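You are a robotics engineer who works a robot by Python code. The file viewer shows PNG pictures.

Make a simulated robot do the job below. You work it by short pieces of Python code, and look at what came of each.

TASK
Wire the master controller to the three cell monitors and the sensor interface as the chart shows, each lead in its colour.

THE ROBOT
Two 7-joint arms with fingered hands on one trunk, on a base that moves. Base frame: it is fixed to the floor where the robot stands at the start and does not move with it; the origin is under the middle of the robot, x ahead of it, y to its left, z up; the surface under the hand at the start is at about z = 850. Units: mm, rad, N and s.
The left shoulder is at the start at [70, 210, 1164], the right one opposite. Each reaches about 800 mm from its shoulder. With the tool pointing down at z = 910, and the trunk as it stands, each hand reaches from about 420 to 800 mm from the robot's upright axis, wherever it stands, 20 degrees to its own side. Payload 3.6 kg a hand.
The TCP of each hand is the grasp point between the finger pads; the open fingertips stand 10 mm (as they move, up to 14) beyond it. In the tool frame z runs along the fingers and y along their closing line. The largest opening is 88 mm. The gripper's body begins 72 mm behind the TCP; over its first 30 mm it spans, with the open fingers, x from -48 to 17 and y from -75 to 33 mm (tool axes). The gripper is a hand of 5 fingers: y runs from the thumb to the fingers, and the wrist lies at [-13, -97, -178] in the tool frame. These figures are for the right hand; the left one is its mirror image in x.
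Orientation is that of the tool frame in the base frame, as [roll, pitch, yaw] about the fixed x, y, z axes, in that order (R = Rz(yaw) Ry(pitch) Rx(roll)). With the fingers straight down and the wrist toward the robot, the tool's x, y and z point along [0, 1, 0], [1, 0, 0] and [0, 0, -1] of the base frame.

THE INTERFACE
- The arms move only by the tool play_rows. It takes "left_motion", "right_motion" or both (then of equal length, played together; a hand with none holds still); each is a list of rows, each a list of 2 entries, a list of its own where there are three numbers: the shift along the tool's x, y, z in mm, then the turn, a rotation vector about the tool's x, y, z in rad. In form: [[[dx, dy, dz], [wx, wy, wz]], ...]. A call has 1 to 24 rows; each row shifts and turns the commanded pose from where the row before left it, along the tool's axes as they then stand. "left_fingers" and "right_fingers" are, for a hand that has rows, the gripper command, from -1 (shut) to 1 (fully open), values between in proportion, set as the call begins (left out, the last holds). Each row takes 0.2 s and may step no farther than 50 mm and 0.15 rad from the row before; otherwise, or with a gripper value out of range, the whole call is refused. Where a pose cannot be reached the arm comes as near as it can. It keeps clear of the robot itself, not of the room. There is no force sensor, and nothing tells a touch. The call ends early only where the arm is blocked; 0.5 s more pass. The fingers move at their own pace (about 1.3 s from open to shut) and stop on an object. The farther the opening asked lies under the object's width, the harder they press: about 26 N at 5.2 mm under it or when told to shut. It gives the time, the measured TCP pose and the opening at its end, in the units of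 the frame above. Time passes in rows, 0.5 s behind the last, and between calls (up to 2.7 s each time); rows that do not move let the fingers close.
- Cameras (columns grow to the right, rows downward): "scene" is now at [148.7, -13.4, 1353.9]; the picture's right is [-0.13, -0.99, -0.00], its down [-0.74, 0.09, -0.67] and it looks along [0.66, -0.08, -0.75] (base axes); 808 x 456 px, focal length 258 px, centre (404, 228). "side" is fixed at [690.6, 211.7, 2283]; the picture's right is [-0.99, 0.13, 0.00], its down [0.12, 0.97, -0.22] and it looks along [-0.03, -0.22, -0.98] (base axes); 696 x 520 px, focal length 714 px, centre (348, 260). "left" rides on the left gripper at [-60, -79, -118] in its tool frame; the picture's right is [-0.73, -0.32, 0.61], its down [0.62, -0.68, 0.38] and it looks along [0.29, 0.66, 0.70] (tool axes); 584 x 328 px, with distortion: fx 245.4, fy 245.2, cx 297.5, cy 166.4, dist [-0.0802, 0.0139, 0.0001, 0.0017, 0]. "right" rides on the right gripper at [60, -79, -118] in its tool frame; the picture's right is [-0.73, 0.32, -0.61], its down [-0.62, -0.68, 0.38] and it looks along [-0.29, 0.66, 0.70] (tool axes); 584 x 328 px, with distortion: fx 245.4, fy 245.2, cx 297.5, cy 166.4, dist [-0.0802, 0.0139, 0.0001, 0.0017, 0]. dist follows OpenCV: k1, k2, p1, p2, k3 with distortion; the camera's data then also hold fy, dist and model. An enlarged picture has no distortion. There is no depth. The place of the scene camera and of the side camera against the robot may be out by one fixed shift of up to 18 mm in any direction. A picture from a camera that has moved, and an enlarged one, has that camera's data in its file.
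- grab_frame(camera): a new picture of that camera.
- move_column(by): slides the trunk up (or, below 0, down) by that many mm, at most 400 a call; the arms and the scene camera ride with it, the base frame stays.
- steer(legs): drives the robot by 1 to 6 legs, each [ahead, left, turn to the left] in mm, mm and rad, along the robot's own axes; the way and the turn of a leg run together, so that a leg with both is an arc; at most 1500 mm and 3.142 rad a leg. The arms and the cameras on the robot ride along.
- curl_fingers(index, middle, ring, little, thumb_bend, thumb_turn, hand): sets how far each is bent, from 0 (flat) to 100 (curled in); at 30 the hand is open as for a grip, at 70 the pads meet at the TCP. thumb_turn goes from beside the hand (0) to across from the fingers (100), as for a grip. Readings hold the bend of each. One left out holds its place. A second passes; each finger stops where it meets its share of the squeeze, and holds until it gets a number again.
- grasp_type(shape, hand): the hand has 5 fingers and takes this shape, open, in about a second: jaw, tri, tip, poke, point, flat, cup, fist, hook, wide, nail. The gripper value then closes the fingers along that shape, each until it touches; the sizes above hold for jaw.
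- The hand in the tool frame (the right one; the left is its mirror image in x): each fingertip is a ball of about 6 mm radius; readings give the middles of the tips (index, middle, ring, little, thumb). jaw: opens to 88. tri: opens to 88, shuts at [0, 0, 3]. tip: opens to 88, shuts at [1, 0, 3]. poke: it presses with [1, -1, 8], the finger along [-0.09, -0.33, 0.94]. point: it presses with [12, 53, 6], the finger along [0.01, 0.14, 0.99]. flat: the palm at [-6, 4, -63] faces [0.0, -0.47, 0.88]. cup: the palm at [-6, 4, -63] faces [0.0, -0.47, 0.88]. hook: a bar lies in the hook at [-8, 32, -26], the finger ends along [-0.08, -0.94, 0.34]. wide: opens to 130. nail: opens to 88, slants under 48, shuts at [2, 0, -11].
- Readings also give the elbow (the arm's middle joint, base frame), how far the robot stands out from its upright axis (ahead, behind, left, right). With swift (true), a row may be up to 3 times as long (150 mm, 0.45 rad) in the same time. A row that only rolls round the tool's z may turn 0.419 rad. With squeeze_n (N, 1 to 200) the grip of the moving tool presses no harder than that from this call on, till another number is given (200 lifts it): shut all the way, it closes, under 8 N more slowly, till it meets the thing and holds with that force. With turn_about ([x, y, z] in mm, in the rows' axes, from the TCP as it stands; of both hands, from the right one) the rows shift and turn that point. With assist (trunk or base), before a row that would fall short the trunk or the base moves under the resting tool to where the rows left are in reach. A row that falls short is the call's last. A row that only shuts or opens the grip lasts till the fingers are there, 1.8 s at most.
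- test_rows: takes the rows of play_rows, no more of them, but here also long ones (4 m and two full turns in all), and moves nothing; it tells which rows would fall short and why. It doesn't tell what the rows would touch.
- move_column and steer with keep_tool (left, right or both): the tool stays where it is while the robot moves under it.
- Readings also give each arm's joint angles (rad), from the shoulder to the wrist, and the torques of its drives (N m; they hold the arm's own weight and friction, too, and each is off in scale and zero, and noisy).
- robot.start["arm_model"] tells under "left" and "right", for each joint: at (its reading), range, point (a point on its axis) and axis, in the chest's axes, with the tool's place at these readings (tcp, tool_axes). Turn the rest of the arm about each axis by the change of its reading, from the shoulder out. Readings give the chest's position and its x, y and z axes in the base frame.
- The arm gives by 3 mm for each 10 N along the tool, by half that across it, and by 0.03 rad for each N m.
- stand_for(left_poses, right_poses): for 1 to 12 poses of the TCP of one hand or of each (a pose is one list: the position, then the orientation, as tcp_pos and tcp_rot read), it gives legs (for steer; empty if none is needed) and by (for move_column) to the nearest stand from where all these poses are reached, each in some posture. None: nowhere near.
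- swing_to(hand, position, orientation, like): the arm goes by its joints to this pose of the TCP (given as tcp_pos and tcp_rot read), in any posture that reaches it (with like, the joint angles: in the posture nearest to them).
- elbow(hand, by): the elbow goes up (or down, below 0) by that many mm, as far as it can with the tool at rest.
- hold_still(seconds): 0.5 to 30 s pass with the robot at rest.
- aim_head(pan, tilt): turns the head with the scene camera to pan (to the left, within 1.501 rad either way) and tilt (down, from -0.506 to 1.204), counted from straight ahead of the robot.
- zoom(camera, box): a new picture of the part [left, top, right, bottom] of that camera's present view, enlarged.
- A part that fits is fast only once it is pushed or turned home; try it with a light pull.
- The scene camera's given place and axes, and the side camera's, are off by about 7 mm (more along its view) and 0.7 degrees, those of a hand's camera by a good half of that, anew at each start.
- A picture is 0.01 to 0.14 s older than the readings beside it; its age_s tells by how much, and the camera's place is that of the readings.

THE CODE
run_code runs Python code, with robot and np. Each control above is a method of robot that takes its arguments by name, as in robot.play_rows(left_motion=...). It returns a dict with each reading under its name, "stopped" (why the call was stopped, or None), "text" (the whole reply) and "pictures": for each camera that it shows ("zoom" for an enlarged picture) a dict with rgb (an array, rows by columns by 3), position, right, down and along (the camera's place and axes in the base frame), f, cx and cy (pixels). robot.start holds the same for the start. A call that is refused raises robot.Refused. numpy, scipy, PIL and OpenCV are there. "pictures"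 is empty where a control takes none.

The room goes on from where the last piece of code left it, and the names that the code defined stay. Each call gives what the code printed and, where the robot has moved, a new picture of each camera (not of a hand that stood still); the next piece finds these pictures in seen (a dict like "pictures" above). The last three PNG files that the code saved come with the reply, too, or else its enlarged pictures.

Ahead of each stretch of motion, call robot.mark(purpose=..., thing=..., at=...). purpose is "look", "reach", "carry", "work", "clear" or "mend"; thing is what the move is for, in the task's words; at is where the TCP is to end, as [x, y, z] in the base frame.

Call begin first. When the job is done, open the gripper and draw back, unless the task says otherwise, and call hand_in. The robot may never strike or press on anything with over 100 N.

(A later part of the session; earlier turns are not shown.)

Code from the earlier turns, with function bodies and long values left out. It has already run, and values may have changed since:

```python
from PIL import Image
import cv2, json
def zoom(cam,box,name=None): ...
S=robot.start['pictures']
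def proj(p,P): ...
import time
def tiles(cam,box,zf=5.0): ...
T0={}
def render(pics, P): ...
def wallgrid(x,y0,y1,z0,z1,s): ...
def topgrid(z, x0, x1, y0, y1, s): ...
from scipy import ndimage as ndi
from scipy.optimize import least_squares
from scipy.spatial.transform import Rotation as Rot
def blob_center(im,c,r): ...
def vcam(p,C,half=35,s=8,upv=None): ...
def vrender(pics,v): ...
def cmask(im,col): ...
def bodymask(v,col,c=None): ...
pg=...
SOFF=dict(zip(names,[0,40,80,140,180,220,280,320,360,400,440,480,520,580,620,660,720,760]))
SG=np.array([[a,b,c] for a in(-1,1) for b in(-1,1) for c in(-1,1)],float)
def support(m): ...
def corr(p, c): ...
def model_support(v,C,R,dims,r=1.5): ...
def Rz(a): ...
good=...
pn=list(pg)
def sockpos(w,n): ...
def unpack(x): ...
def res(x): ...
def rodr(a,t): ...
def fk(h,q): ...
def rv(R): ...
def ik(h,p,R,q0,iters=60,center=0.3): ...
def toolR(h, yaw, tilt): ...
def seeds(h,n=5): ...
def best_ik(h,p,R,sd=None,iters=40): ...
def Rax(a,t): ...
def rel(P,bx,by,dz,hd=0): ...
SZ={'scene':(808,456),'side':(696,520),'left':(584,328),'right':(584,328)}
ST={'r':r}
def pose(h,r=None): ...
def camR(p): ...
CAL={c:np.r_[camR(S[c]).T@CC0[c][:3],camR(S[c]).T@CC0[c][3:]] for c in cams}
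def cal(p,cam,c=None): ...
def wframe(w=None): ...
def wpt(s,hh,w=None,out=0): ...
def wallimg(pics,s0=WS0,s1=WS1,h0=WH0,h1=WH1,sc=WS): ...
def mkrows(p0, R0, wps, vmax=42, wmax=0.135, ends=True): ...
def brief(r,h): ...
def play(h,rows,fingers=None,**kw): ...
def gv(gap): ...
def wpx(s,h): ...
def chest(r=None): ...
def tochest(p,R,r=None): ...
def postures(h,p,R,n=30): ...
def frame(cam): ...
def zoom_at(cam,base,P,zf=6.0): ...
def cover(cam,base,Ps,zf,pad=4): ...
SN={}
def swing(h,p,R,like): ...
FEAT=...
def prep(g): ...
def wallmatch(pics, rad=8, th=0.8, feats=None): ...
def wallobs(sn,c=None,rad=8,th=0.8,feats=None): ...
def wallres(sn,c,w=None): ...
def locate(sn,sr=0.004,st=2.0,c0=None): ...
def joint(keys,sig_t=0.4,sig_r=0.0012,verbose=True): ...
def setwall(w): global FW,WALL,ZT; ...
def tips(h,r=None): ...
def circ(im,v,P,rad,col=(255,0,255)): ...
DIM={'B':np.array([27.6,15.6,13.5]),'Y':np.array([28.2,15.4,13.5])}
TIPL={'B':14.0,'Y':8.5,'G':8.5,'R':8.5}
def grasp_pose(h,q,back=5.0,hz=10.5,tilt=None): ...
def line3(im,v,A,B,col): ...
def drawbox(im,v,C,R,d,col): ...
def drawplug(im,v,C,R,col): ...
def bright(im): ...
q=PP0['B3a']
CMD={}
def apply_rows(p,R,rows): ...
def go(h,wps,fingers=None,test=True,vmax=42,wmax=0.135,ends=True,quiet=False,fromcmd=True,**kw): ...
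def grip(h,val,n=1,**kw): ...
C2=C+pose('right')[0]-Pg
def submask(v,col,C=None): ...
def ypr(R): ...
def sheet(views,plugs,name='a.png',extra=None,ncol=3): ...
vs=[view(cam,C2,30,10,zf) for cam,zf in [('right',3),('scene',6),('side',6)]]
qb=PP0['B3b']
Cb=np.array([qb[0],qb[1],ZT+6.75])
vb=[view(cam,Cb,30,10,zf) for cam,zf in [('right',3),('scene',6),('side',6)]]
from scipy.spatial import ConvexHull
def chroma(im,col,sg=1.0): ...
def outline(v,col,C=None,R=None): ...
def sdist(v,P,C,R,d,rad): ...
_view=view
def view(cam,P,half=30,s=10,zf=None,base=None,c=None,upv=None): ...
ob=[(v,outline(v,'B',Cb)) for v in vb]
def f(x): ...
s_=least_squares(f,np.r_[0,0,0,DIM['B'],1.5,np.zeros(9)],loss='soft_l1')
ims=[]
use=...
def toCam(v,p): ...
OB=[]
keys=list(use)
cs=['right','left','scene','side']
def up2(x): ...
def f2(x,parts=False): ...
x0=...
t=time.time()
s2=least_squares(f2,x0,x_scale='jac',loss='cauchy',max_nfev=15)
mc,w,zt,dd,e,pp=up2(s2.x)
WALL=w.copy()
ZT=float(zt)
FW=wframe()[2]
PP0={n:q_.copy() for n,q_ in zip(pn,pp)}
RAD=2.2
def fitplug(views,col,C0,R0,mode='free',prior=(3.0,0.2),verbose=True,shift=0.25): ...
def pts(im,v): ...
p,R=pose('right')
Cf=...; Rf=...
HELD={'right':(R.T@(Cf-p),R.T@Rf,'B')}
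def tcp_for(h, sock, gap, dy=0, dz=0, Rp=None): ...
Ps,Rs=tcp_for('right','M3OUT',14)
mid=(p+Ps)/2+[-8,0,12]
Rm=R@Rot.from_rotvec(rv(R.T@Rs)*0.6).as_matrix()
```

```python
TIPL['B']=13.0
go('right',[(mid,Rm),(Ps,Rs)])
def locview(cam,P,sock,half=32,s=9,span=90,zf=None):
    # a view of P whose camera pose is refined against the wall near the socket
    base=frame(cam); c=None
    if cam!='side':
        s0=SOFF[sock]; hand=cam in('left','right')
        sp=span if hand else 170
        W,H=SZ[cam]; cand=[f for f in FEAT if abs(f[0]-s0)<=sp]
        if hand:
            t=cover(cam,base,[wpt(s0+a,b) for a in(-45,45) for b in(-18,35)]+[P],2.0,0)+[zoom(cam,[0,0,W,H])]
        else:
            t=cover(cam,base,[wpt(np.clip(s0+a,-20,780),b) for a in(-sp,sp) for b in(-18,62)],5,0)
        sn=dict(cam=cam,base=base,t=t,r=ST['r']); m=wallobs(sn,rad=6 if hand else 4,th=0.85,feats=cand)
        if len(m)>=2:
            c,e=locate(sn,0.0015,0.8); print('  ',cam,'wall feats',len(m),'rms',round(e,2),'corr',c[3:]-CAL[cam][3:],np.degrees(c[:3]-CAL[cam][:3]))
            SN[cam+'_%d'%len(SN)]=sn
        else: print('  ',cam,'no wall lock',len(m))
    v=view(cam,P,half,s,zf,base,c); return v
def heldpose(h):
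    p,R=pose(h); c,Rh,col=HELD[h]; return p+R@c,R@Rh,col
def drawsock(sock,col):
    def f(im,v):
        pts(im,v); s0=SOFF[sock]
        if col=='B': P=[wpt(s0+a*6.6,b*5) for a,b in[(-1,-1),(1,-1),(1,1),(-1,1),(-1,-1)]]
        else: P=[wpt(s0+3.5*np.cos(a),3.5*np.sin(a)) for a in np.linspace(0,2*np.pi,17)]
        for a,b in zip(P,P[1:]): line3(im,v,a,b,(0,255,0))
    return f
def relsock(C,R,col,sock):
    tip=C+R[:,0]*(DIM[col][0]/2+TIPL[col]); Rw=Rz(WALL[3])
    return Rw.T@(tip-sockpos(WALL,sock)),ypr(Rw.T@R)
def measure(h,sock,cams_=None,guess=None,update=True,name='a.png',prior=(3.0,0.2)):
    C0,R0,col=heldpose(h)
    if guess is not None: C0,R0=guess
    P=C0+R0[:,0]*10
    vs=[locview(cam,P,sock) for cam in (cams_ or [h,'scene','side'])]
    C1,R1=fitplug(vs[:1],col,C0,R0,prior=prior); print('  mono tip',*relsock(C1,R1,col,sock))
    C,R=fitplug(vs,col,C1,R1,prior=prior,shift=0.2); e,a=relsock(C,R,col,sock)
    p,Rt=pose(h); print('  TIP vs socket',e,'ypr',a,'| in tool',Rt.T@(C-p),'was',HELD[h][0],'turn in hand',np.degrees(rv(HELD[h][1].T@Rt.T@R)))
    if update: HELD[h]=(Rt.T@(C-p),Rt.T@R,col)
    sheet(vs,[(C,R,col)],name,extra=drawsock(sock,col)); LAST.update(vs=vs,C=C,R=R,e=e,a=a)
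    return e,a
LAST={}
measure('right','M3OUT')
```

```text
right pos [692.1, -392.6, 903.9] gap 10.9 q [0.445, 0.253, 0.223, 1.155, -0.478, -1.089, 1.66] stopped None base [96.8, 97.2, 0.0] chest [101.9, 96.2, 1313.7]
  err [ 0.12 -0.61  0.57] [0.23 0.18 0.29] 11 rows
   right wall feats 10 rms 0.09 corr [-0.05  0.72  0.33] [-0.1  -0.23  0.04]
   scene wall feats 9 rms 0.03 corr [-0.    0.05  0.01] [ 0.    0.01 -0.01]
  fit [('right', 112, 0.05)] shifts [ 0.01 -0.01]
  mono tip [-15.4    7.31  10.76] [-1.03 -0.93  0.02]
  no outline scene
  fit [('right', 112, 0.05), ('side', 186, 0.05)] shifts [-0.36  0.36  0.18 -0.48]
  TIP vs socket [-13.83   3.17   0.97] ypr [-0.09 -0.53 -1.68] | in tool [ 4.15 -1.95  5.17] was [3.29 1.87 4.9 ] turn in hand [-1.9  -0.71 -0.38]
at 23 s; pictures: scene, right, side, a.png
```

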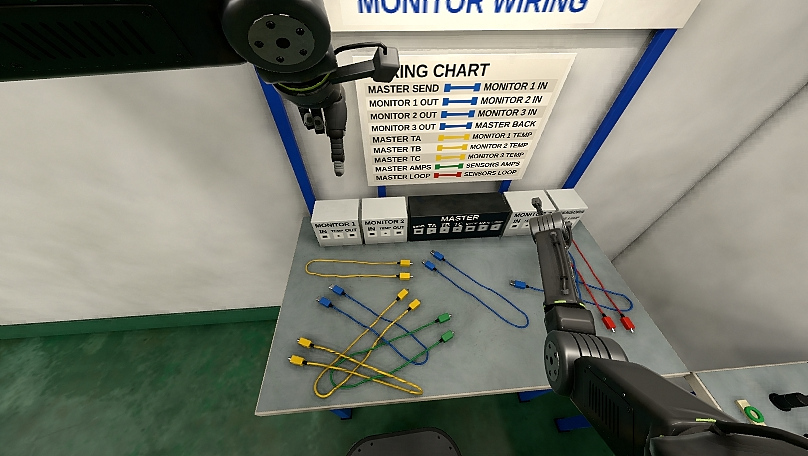

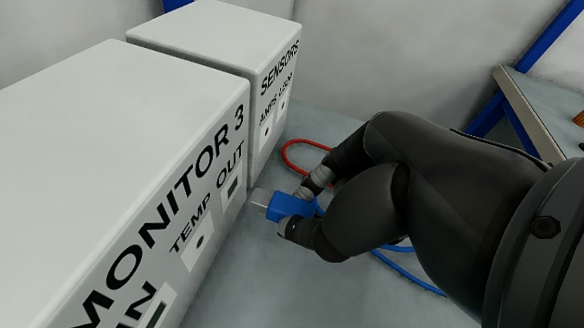

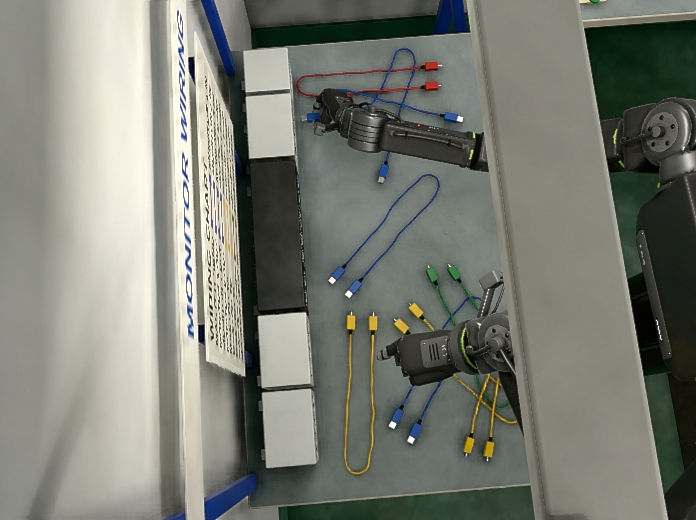

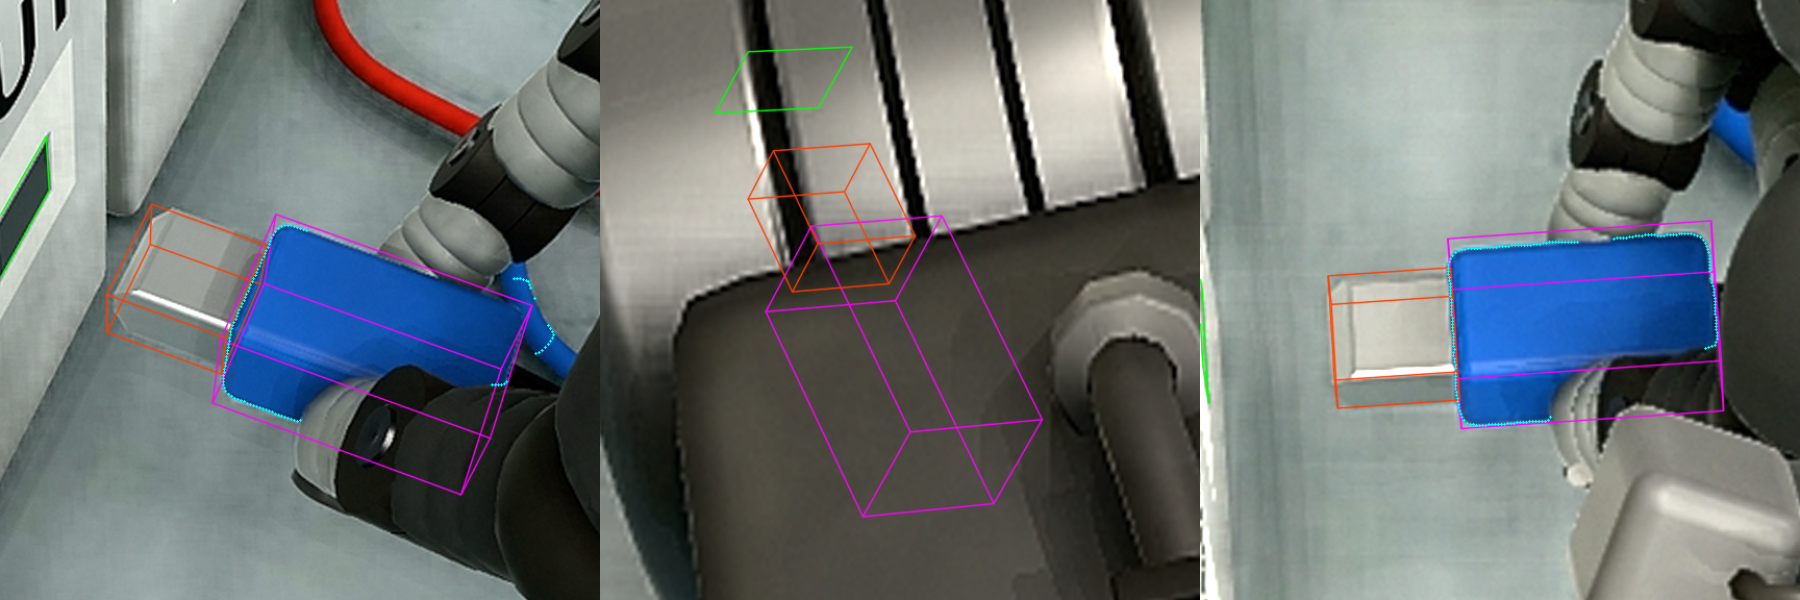

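```python
Rprev=Rot.from_rotvec(np.radians([-1.9,-0.71,-0.38])).as_matrix()
HELD['right']=(np.array([3.29,1.87,4.9]),HELD['right'][1]@Rprev.T,'B')
C0,R0,col=heldpose('right'); vs=LAST['vs']; print(relsock(C0,R0,col,'M3OUT'))
for v in vs: v['margin']=1.2
sheet([vs[0],vs[2]],[(C0,R0,col)],'a.png',extra=drawsock('M3OUT','B'))
C1,R1=fitplug(vs[:1],col,C0,R0,prior=(1.0,0.1)); print(relsock(C1,R1,col,'M3OUT'))
C2_,R2_=fitplug([vs[2]],col,C0,R0,prior=(1.0,0.1)); print(relsock(C2_,R2_,col,'M3OUT'))
C3,R3=fitplug([vs[0],vs[2]],col,C1,R1,prior=(1.0,0.1),shift=0.4); print(relsock(C3,R3,col,'M3OUT'))
sheet([vs[0],vs[2]],[(C3,R3,col)],'b.png',extra=drawsock('M3OUT','B'))
print(ST['r']['right_fingertips'])
```

```text
(array([-14.85,  -0.44,   0.45]), array([0.28, 0.19, 0.22]))
  fit [('right', 117, 0.04)] shifts [ 0.11 -0.13]
(array([-13.94,   1.68,  -0.11]), array([-0.48, -0.25,  0.84]))
  fit [('side', 188, 0.05)] shifts [ 0.04 -0.2 ]
(array([-13.59,   2.15,  -0.95]), array([  0.15,  -0.95, -10.18]))
  fit [('right', 121, 0.05), ('side', 186, 0.05)] shifts [-0.33  0.37  0.15 -0.58]
(array([-13.79,   2.87,   0.52]), array([-0.09, -0.57, -1.02]))
[[0.3, 11.1, 2.8], [-7.1, -2.1, -49.2], [-20.5, -4.5, -54.1], [-30.8, -5.6, -59.0], [0.5, -11.3, 1.5]]
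at 23 s; pictures: a.png, b.png
```

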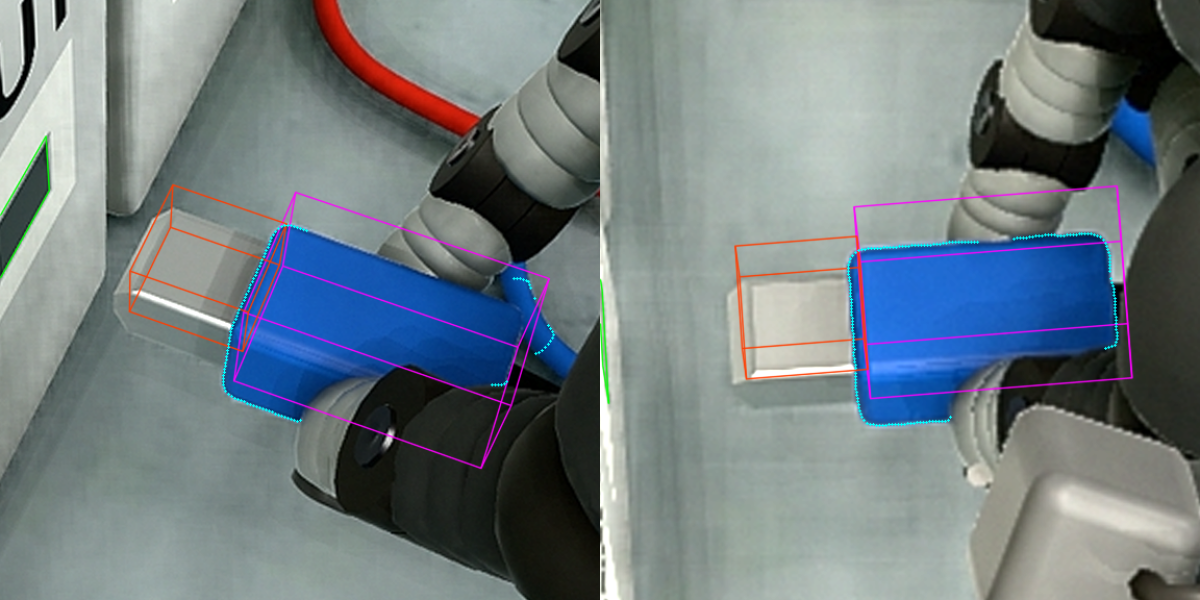

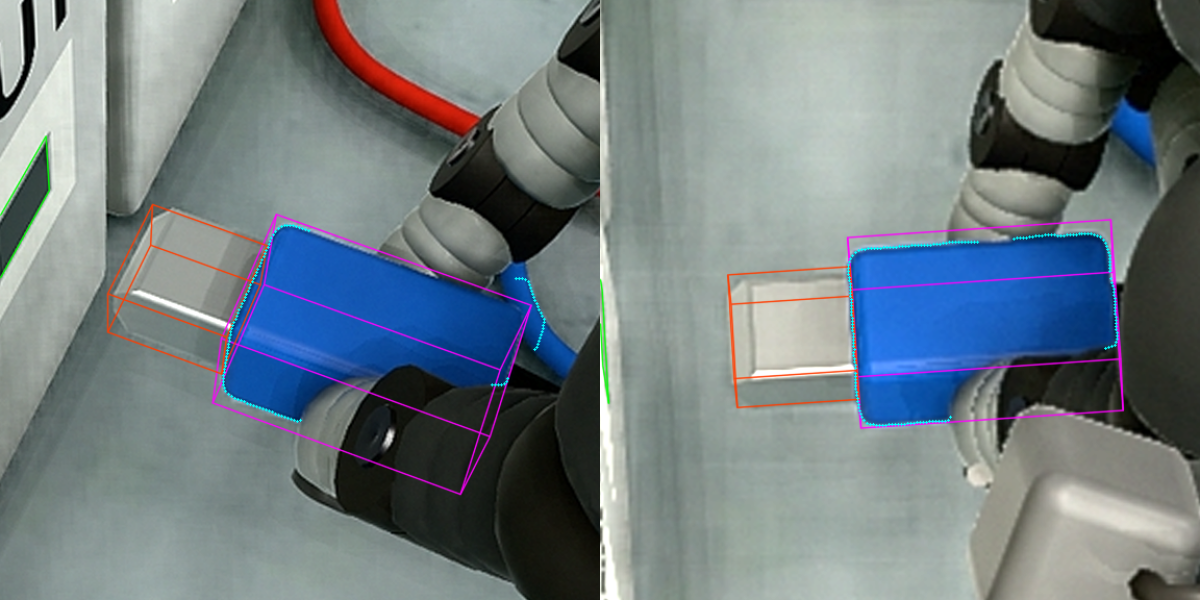

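```python
import os,glob
fs=sorted(glob.glob('**/*right*.png',recursive=True),key=os.path.getmtime); print(fs[-8:], sorted(os.listdir('.'))[-12:])
A=np.array(Image.open(fs[-3]).convert('RGB'));B=np.array(Image.open(fs[-2]).convert('RGB'));Cc=np.array(Image.open(fs[-1]).convert('RGB'))
ims=[cv2.resize(np.array(Image.open(f_).convert('RGB'))[150:270,235:355],None,fx=4,fy=4,interpolation=cv2.INTER_CUBIC) for f_ in fs[-8:]]
for im in ims:
    for k in range(0,480,80): cv2.line(im,(k,0),(k,479),(255,0,255),1); cv2.line(im,(0,k),(479,k),(255,0,255),1)
Image.fromarray(np.vstack([np.hstack(ims[:4]),np.hstack(ims[4:])])).save('a.png')
```

```text
['pics/156_right.png', 'pics/169_right.png', 'pics/088_right.png', 'pics/205_right.png', 'pics/147_right.png', 'pics/146_right.png', 'pics/193_right.png', 'pics/133_right.png'] ['.link', '.mark', '.new', '.shown', 'a.png', 'b.png', 'c.png', 'now.json', 'pics', 'printed.txt']
at 23 s; pictures: a.png
```

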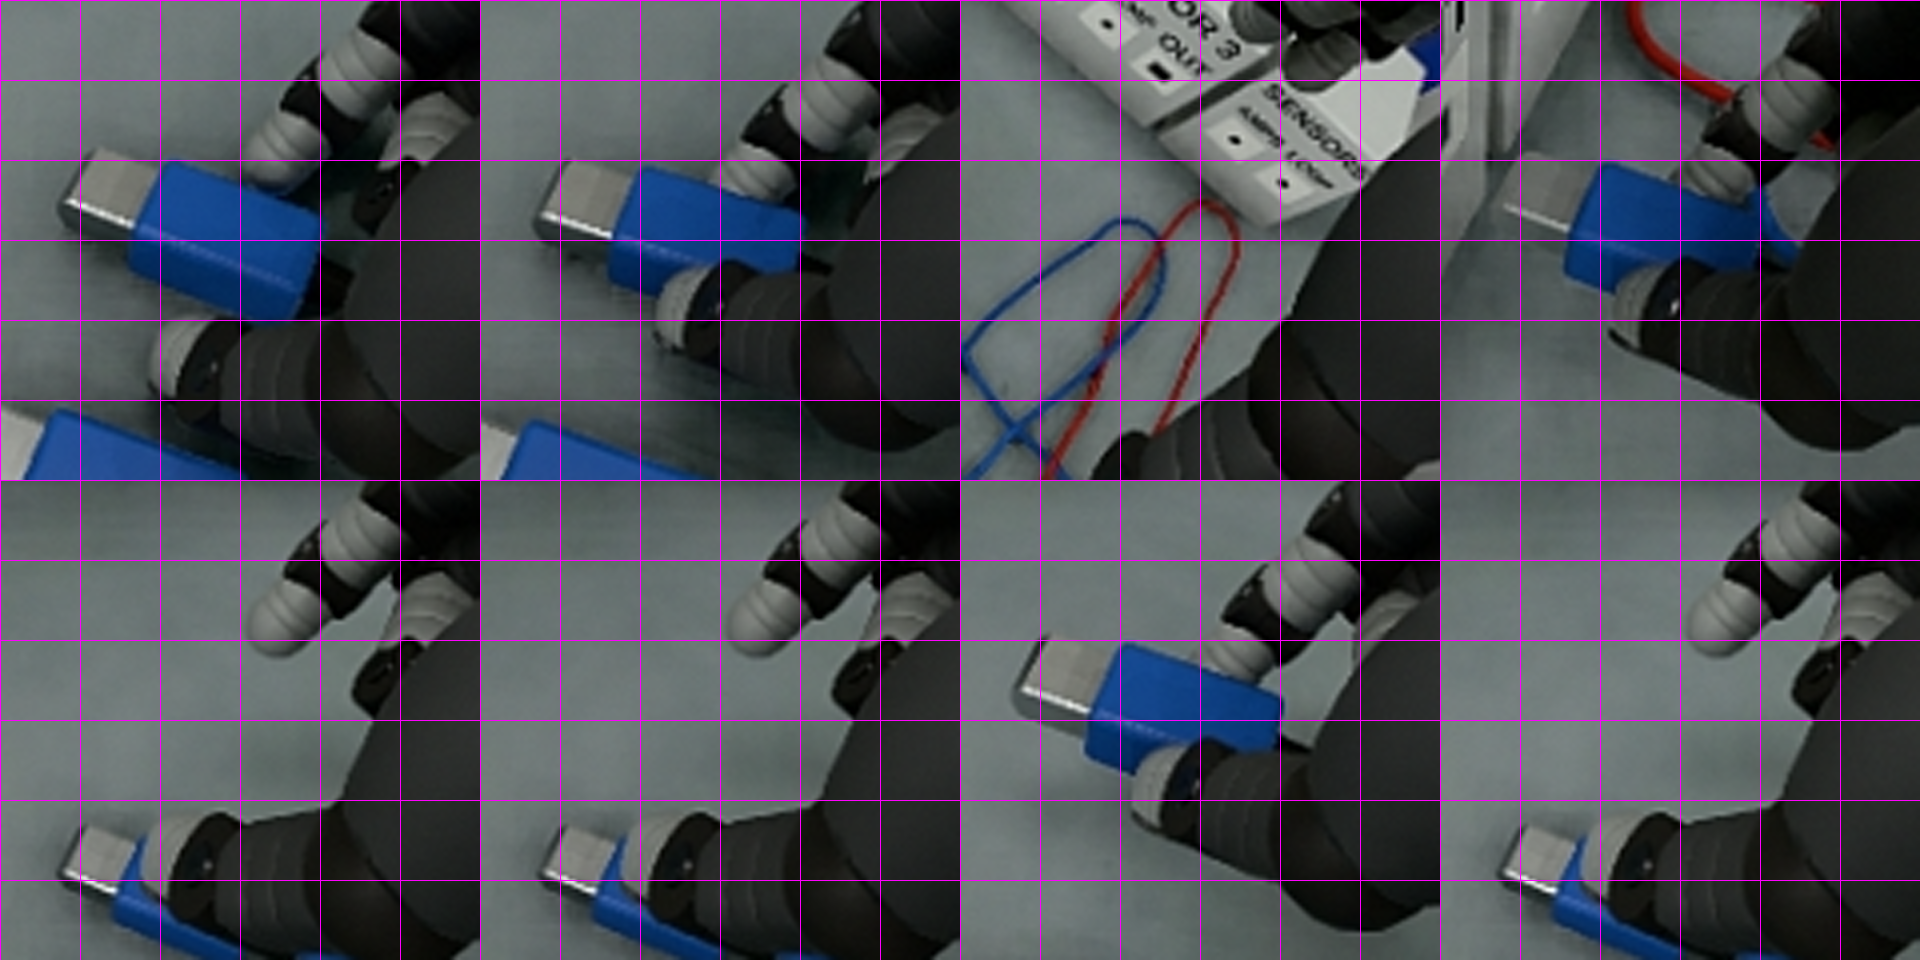

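```python
MOUNT={}
for h in('left','right'):
    acc=[]
    for k,sn in SN.items():
        if sn['cam']==h and k in('r0','l0','r2','l1'):
            p,R=pose(h,sn['r']); acc.append(np.r_[R.T@(sn['base']['position']-p),rv(R.T@camR(sn['base']))]); print(h,acc[-1][:3],acc[-1][3:].round(4).tolist())
    a=np.mean(acc,0); MOUNT[h]=(a[:3],Rot.from_rotvec(a[3:]).as_matrix())
def tool_from_cam(h,p,c=None):
    # tool pose from a hand camera picture; c = wall-locked mount correction
    pc=cal(p,h,c) ; M=camR(pc)@Rot.from_rotvec(CAL[h][:3]).as_matrix().T; pos=pc['position']-M@CAL[h][3:]
    R=M@MOUNT[h][1].T; return pos-R@MOUNT[h][0],R
pl,Rl=tool_from_cam('right',vb[0]['tiles'][0]); print('settled TCP at lift',pl)
Cm=np.array([606.54,-291.55,902.74]); Rm_=Rot.from_euler('ZYX',[66.6,0.2,-0.3],degrees=True).as_matrix()
HELD['right']=(Rl.T@(Cm-pl),Rl.T@Rm_,'B'); print(HELD['right'][0])
sn=[s for k,s in SN.items() if k.startswith('right_')][-1]
pn_,Rn=tool_from_cam('right',sn['base']); pw,Rw=tool_from_cam('right',sn['base'],sn['c']); print(pn_,pw,pose('right')[0],CMD['right'][0])
C0,R0=pw+Rw@HELD['right'][0],Rw@HELD['right'][1]; print(relsock(C0,R0,'B','M3OUT'))
print(relsock(pn_+Rn@HELD['right'][0],Rn@HELD['right'][1],'B','M3OUT'))
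sheet([vs[0],vs[2]],[(C0,R0,col)],'a.png',extra=drawsock('M3OUT','B'))
print(sn['m'])
```

```text
left [ -58.98  -77.98 -117.81] [-0.683, -0.7966, -2.3754]
left [ -56.97  -78.66 -118.39] [-0.6859, -0.798, -2.3739]
right [  59.51  -79.26 -116.95] [-0.686, 0.7939, 2.3749]
right [  59.72  -79.34 -117.37] [-0.6852, 0.7957, 2.374]
settled TCP at lift [ 604.73 -295.42  905.61]
[ 2.27 -0.06  4.63]
[ 693.44 -392.35  904.7 ] [ 693.81 -391.68  903.75] [ 692.1 -392.6  903.9] [ 691.98 -391.99  903.33]
(array([-14.13,   2.47,  -0.06]), array([ 0.16,  0.39, -0.07]))
(array([-14.48,   1.73,   0.81]), array([ 0.06,  0.55, -0.23]))
[[620.     0.   621.12  -0.52   0.95]
 [660.     0.   661.69  -0.56   0.95]
 [720.     0.   722.46  -0.51   0.94]
 [580.    23.   580.79  23.33   0.9 ]
 [620.    23.   620.87  23.38   0.97]
 [660.    23.   661.11  23.33   0.98]
 [720.    23.   721.7   23.23   0.89]
 [580.    49.   580.59  49.45   0.86]
 [620.    49.   620.69  49.43   0.99]
 [660.    49.   660.97  49.44   0.99]]
at 23 s; pictures: a.png
```

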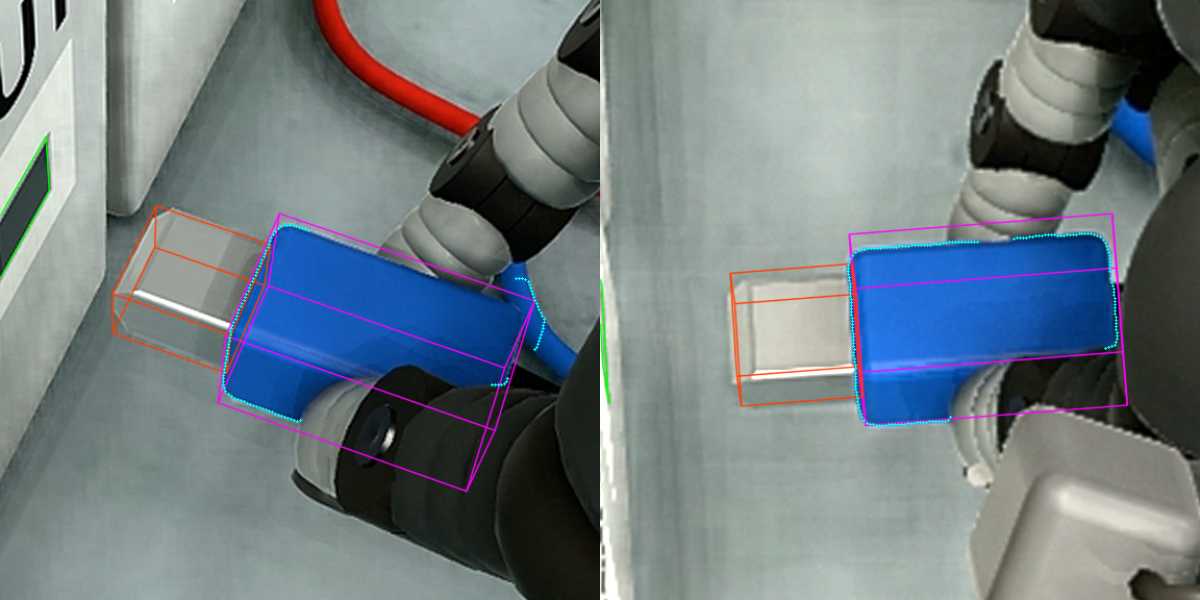

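```python
def locview(cam,P,sock,half=32,s=9,span=90,zf=None):
    base=frame(cam); c=None; sn=None
    if cam!='side' and sock:
        s0=SOFF[sock]; hand=cam in('left','right')
        sp=span if hand else 220
        W,H=SZ[cam]; cand=[f for f in FEAT if abs(f[0]-s0)<=sp]
        if hand:
            t=cover(cam,base,[wpt(s0+a,b) for a in(-45,45) for b in(-18,35)]+[P],2.0,0)+[zoom(cam,[0,0,W,H])]
        else:
            t=cover(cam,base,[wpt(np.clip(s0+a,-20,780),b) for a in(-sp,sp) for b in(-18,62)],5,0)
        sn=dict(cam=cam,base=base,t=t,r=ST['r']); m=wallobs(sn,rad=6 if hand else 4,th=0.82,feats=cand)
        if len(m)>=2:
            c,e=locate(sn,0.002,0.8); print('  ',cam,'wall feats',len(m),'rms',round(e,2),'corr',c[3:]-CAL[cam][3:],np.degrees(c[:3]-CAL[cam][:3]))
            SN[cam+'_%d'%len(SN)]=sn
        else: print('  ',cam,'no wall lock',len(m))
    v=view(cam,P,half,s,zf,base,c); v['c']=c; v['base']=base; return v
def measure(h,sock,others=('side',),update=True,name='a.png',prior=(0.6,0.04),margin=1.6,depth=0.25):
    C0,R0,col=heldpose(h); P=C0+R0[:,0]*10
    v=locview(h,P,sock); pw,Rw=tool_from_cam(h,v['base'],v['c'])
    C0,R0=pw+Rw@HELD[h][0],Rw@HELD[h][1]; print('  as held:',*relsock(C0,R0,col,sock))
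    vs=[v]+[locview(cam,P,sock) for cam in others]
    for u in vs: u['margin']=margin
    los=(C0-v['position'])/np.linalg.norm(C0-v['position'])
    C,R=fitplug(vs[:1],col,C0,R0,prior=prior,shift=0.02,hold=(los,depth)); e,a=relsock(C,R,col,sock)
    print('  TIP vs socket',e,'ypr',a,'| moved in hand',Rw.T@(C-C0),'turned',np.degrees(rv(R0.T@R)))
    if update: HELD[h]=(Rw.T@(C-pw),Rw.T@R,col)
    sheet(vs,[(C,R,col)],name,extra=drawsock(sock,col)); LAST.update(vs=vs,C=C,R=R,e=e,a=a,pw=pw,Rw=Rw)
    return e,a
def fitplug(views,col,C0,R0,mode='free',prior=(3.0,0.2),verbose=True,shift=0.25,hold=None):
    d=DIM[col]; obs=[]
    for v in views:
        P=outline(v,col,C0,R0)
        if P is None or len(P)<25:
            v['P']=None
            if verbose: print('  no outline',v.get('cam'))
            continue
        v['P']=P; obs.append((v,P))
    if not obs: return C0,R0
    n0=3 if mode=='table' else 6
    def get(x):
        if mode=='table': return np.array([C0[0]+x[0],C0[1]+x[1],ZT+d[2]/2]),Rz(x[2]*0.05)@R0
        return C0+x[:3],R0@Rot.from_rotvec(x[3:6]*0.05).as_matrix()
    def raw(x):
        C,R=get(x); return [sdist(v,P+x[n0+2*i:n0+2*i+2]*v['s'],C,R,d,RAD) for i,(v,P) in enumerate(obs)]
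    def f(x,sc):
        out=[]
        for (v,P),e in zip(obs,raw(x)):
            sg=0.5*v['px']+0.1; k=sc*sg
            out.append(np.sign(e)*k*np.sqrt(np.log1p((e/k)**2))/sg)
        out.append(x[:3]/np.array([30,30,20]) if mode=='table' else np.r_[x[:3]/prior[0],x[3:6]*0.05/prior[1]])
        out.append(x[n0:]/shift)
        if hold is not None: out.append([x[:3]@hold[0]/hold[1]*min(sc,3)])
        return np.concatenate(out)
    x=np.zeros(n0+2*len(obs))
    for sc in ((10,2.5,0.8) if prior[0]>1 else (2.5,0.8)): x=least_squares(f,x,args=(sc,)).x
    C,R=get(x)
    if verbose: print('  fit',[(v.get('cam'),len(e),round(float(np.median(abs(e))),2)) for (v,_),e in zip(obs,raw(x))],'shifts',x[n0:])
    return C,R
def nudge(h,d,rot=None,about=None,vmax=12,**kw):
    # shift d in wall axes (forward,left,up); optional turn (rotvec, base axes) about a point
    p,R=CMD[h]; p2=p+Rz(WALL[3])@np.array(d,float); R2=R
    if rot is not None:
        Q=Rot.from_rotvec(rot).as_matrix(); R2=Q@R; p2=p2+(Q-np.eye(3))@(pose(h)[0]-about)
    return go(h,[(p2,R2)],vmax=vmax,**kw)
nudge('right',[12,-2.6,0])
measure('right','M3OUT')
```

```text
right pos [702.8, -393.9, 903.1] gap 10.9 q [0.49, 0.258, 0.215, 1.084, -0.49, -1.066, 1.672] stopped None base [96.8, 97.1, 0.0] chest [101.7, 96.2, 1313.7]
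  err [-1.05  1.23 -0.23] [0.23 0.18 0.29] 2 rows
   right wall feats 6 rms 0.1 corr [-0.79  0.56 -0.3 ] [-0.07 -0.22  0.08]
  as held: [-3.17  0.64 -0.2 ] [ 0.18  0.39 -0.08]
  fit [('right', 172, 0.04)] shifts [0. 0.]
  TIP vs socket [-2.98  0.44  0.25] ypr [-0.14 -0.58 -0.54] | moved in hand [0.16 0.04 0.1 ] turned [-0.46 -0.97 -0.32]
at 24 s; pictures: scene, right, side, a.png
```

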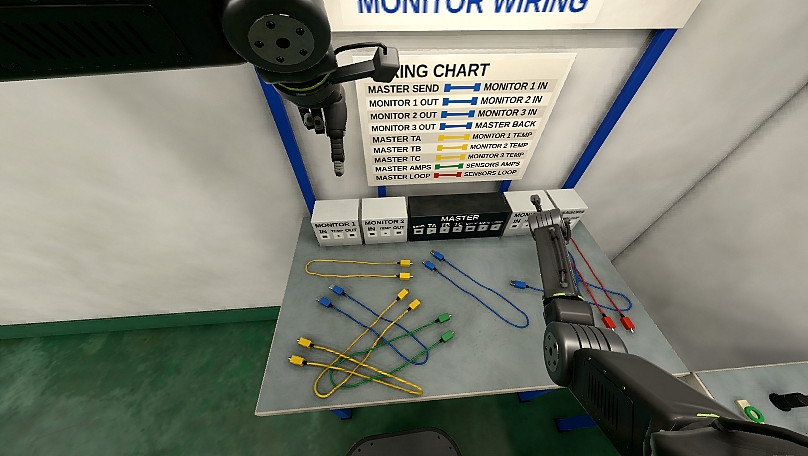

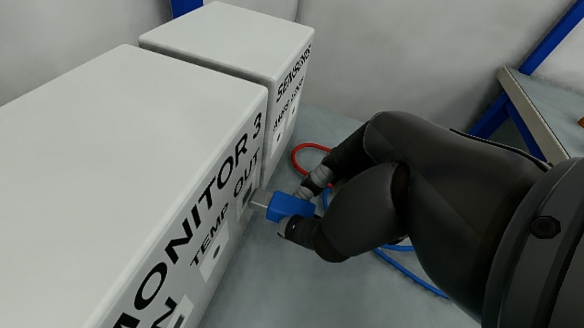

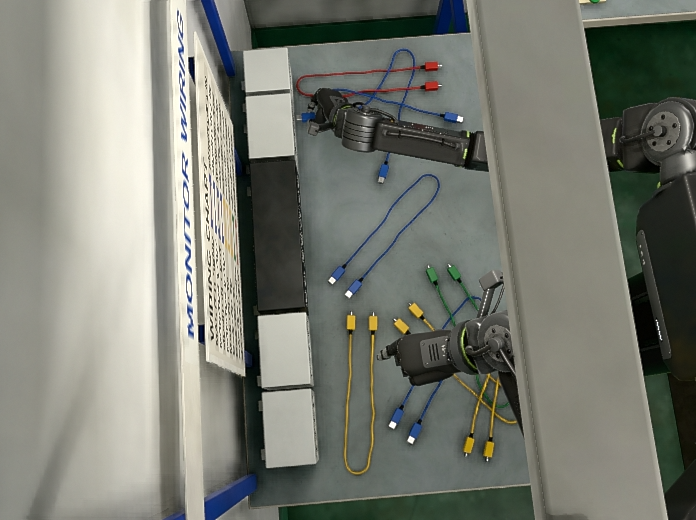

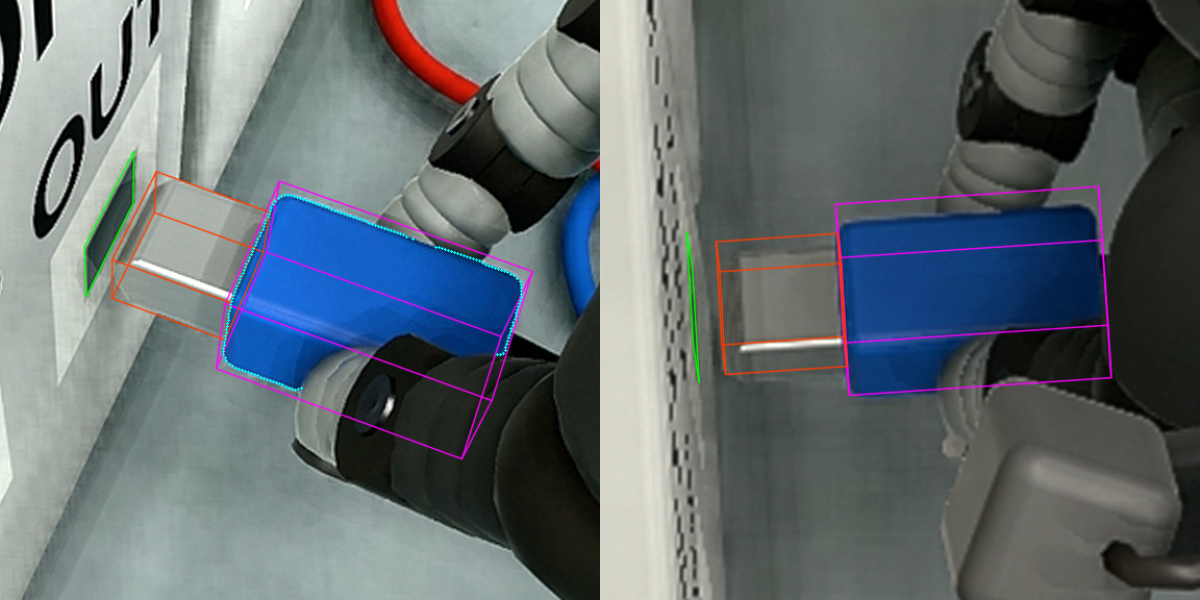

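```python
robot.mark(purpose='work',thing='blue plug into MONITOR 3 OUT',at=(pose('right')[0]+FW*16).tolist())
r=nudge('right',[11,-0.6,-0.1],vmax=5); print(r['right_joint torques'])
measure('right','M3OUT',update=False)
```

```text
right pos [715.6, -397.0, 904.3] gap 10.5 q [0.543, 0.264, 0.206, 1.004, -0.504, -1.038, 1.688] stopped None base [96.7, 97.2, 0.0] chest [100.3, 95.9, 1314.5]
  err [ 0.79 -0.77  1.07] [0.29 0.35 0.2 ] 3 rows
[12.94, 4.77, -0.33, 5.19, -0.06, 1.0, 0.18]
   right wall feats 5 rms 0.12 corr [-0.5   1.23 -1.5 ] [-0.05 -0.09  0.07]
  as held: [ 7.52 -1.7   0.12] [-0.21 -0.3  -0.63]
  fit [('right', 175, 0.04)] shifts [-0. -0.]
  TIP vs socket [ 6.48 -0.09 -0.37] ypr [ 2.93  0.22 -1.28] | moved in hand [-1.   -0.09 -0.29] turned [-0.64  0.47  3.15]
at 25 s; pictures: scene, right, side, a.png
```

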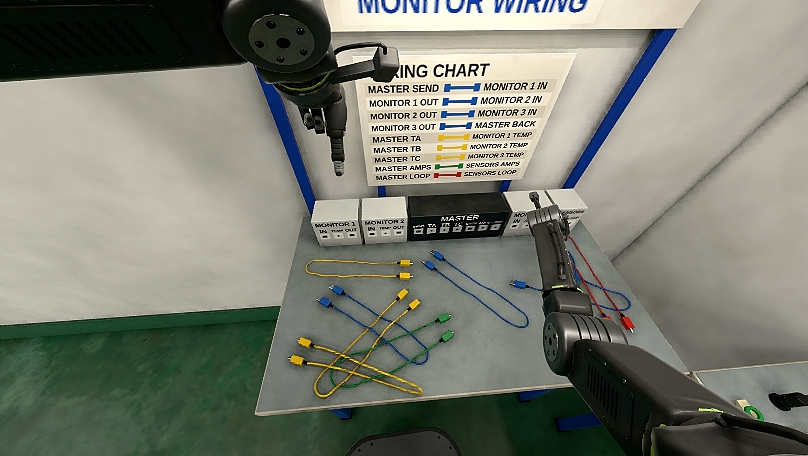

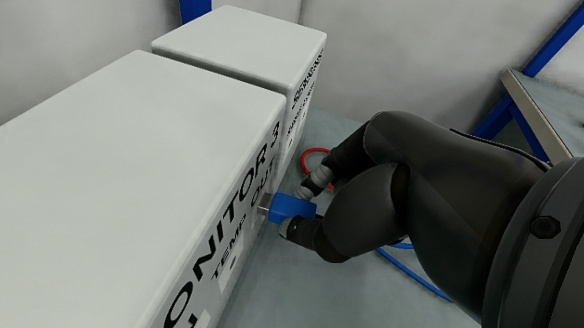

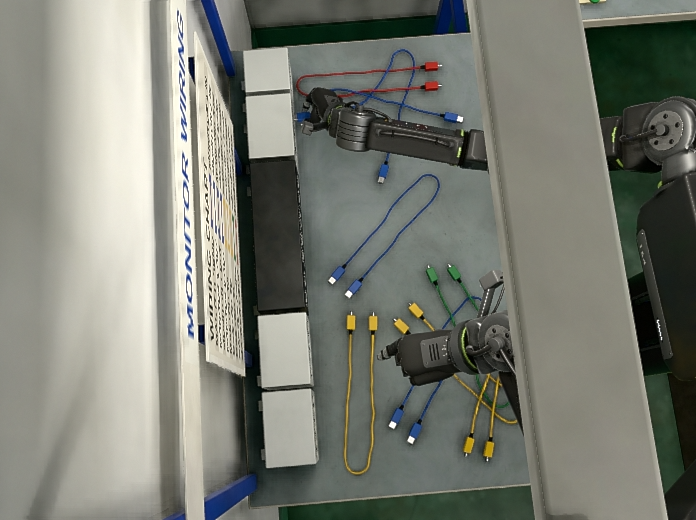

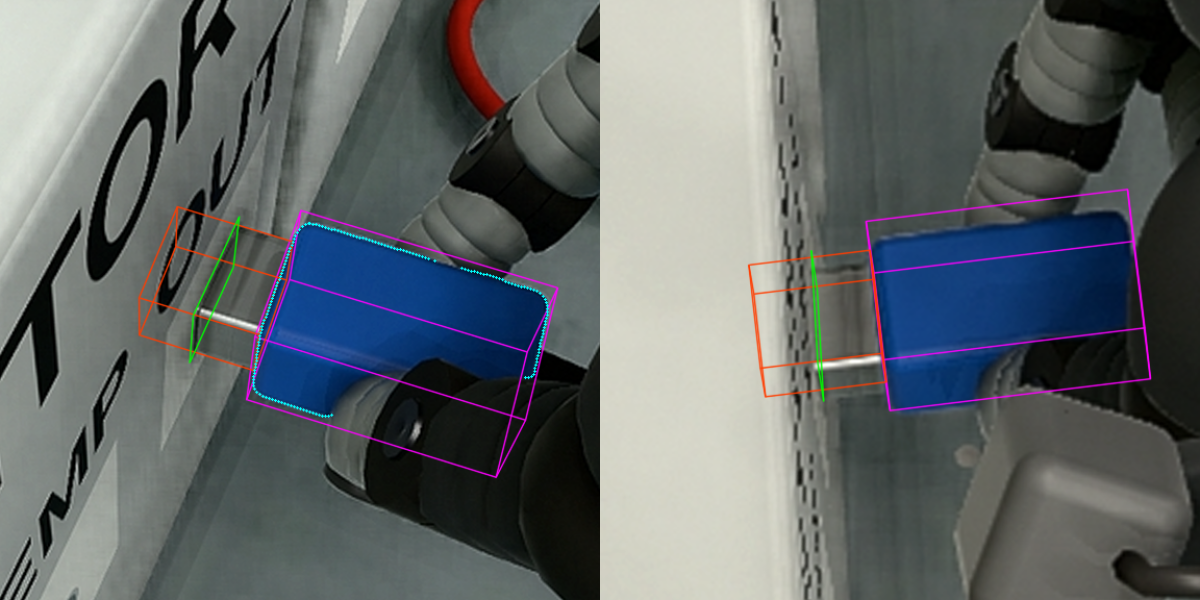

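```python
r=nudge('right',[9.5,1.4,0],vmax=4); print(r['right_joint torques'])
measure('right','M3OUT',update=False,prior=(2,0.08),margin=4)
```

```text
right pos [720.4, -395.8, 904.5] gap 10.3 q [0.581, 0.262, 0.195, 0.939, -0.527, -1.021, 1.712] stopped None base [96.8, 97.1, 0.0] chest [99.4, 95.4, 1313.6]
  err [-3.97 -0.53  1.27] [ 0.28  0.23 -0.09] 3 rows
[15.59, 2.25, -1.98, 6.4, 0.26, 2.16, 0.34]
   right no wall lock 1
  as held: [13.67 -1.82  0.98] [-0.55 -0.46 -0.76]
  fit [('right', 160, 0.04)] shifts [-0. -0.]
  TIP vs socket [11.94 -1.16  0.37] ypr [ 1.4   0.55 -1.91] | moved in hand [-1.55  0.34 -0.74] turned [-1.14  0.97  1.98]
at 26 s; pictures: scene, right, side, a.png
```

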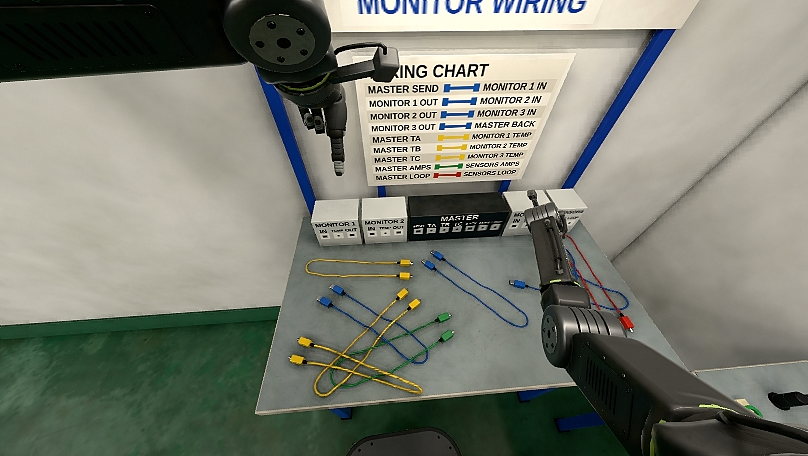

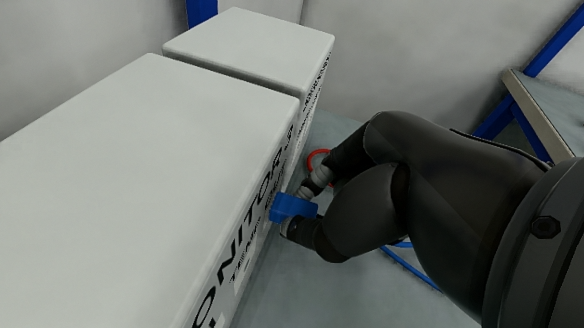

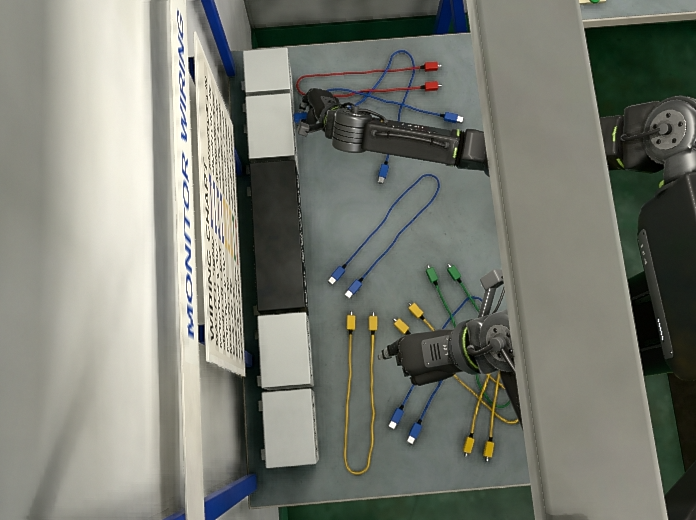

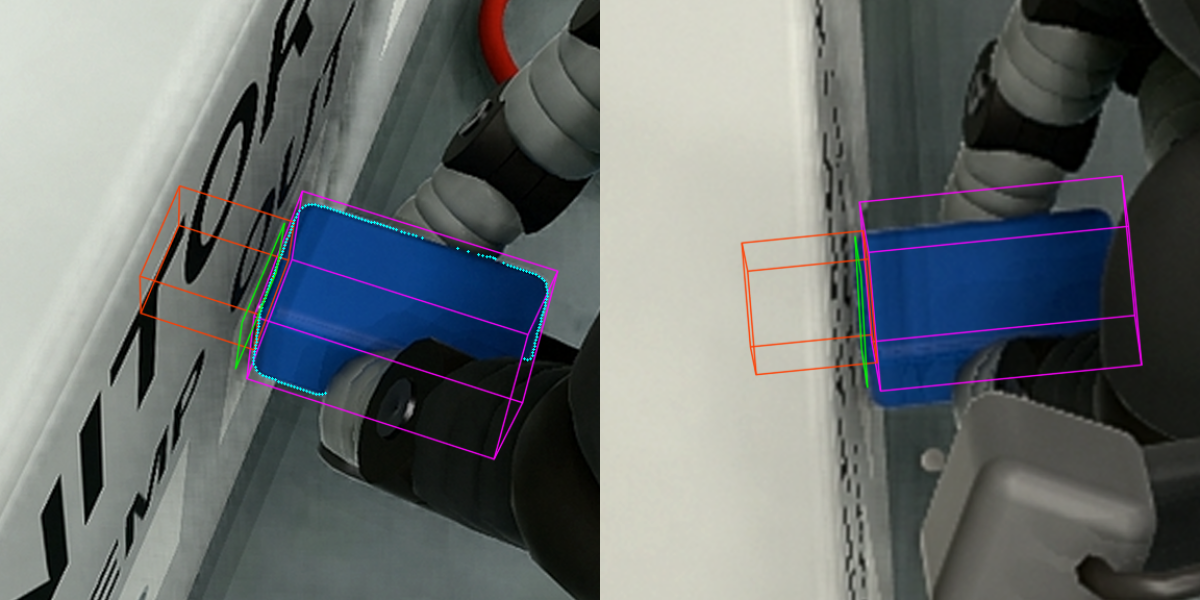

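```python
def seatview(h,sock,cams_=('side',),name=None,half=24):
    P=sockpos(WALL,sock)-FW*10; ims=[]
    for cam in ([h] if h else [])+list(cams_):
        v=view(cam,P,half,300/half,zf=4 if cam in('left','right') else 6,upv=FW); im=bright(v['rgb'])
        col='B' if sock in BLUE else 'Y'
        drawbox(im,v,sockpos(WALL,sock)-FW*14,Rz(WALL[3]),DIM[col],(255,0,255)); ims.append(im[:600,:600])
    out=np.hstack(ims)
    if name: Image.fromarray(out).save(name)
    return out
BLUE=['M1IN','M1OUT','M2IN','M2OUT','SEND','BACK','M3IN','M3OUT']
i1=seatview('right','M3OUT')
r=nudge('right',[-7.5,0.5,0],vmax=4); print(r['right_joint torques'])
i2=seatview('right','M3OUT')
Image.fromarray(np.vstack([i1,i2])).save('a.png')
```

```text
right pos [718.9, -394.8, 901.8] gap 10.3 q [0.552, 0.26, 0.202, 0.988, -0.518, -1.031, 1.703] stopped None base [97.0, 97.1, 0.0] chest [101.7, 95.7, 1313.9]
  err [ 2.   -0.37 -1.43] [ 0.16 -0.05  0.09] 3 rows
[10.66, 3.12, -0.24, 3.95, 0.12, 0.08, 0.05]
at 27 s; pictures: scene, side, a.png
```

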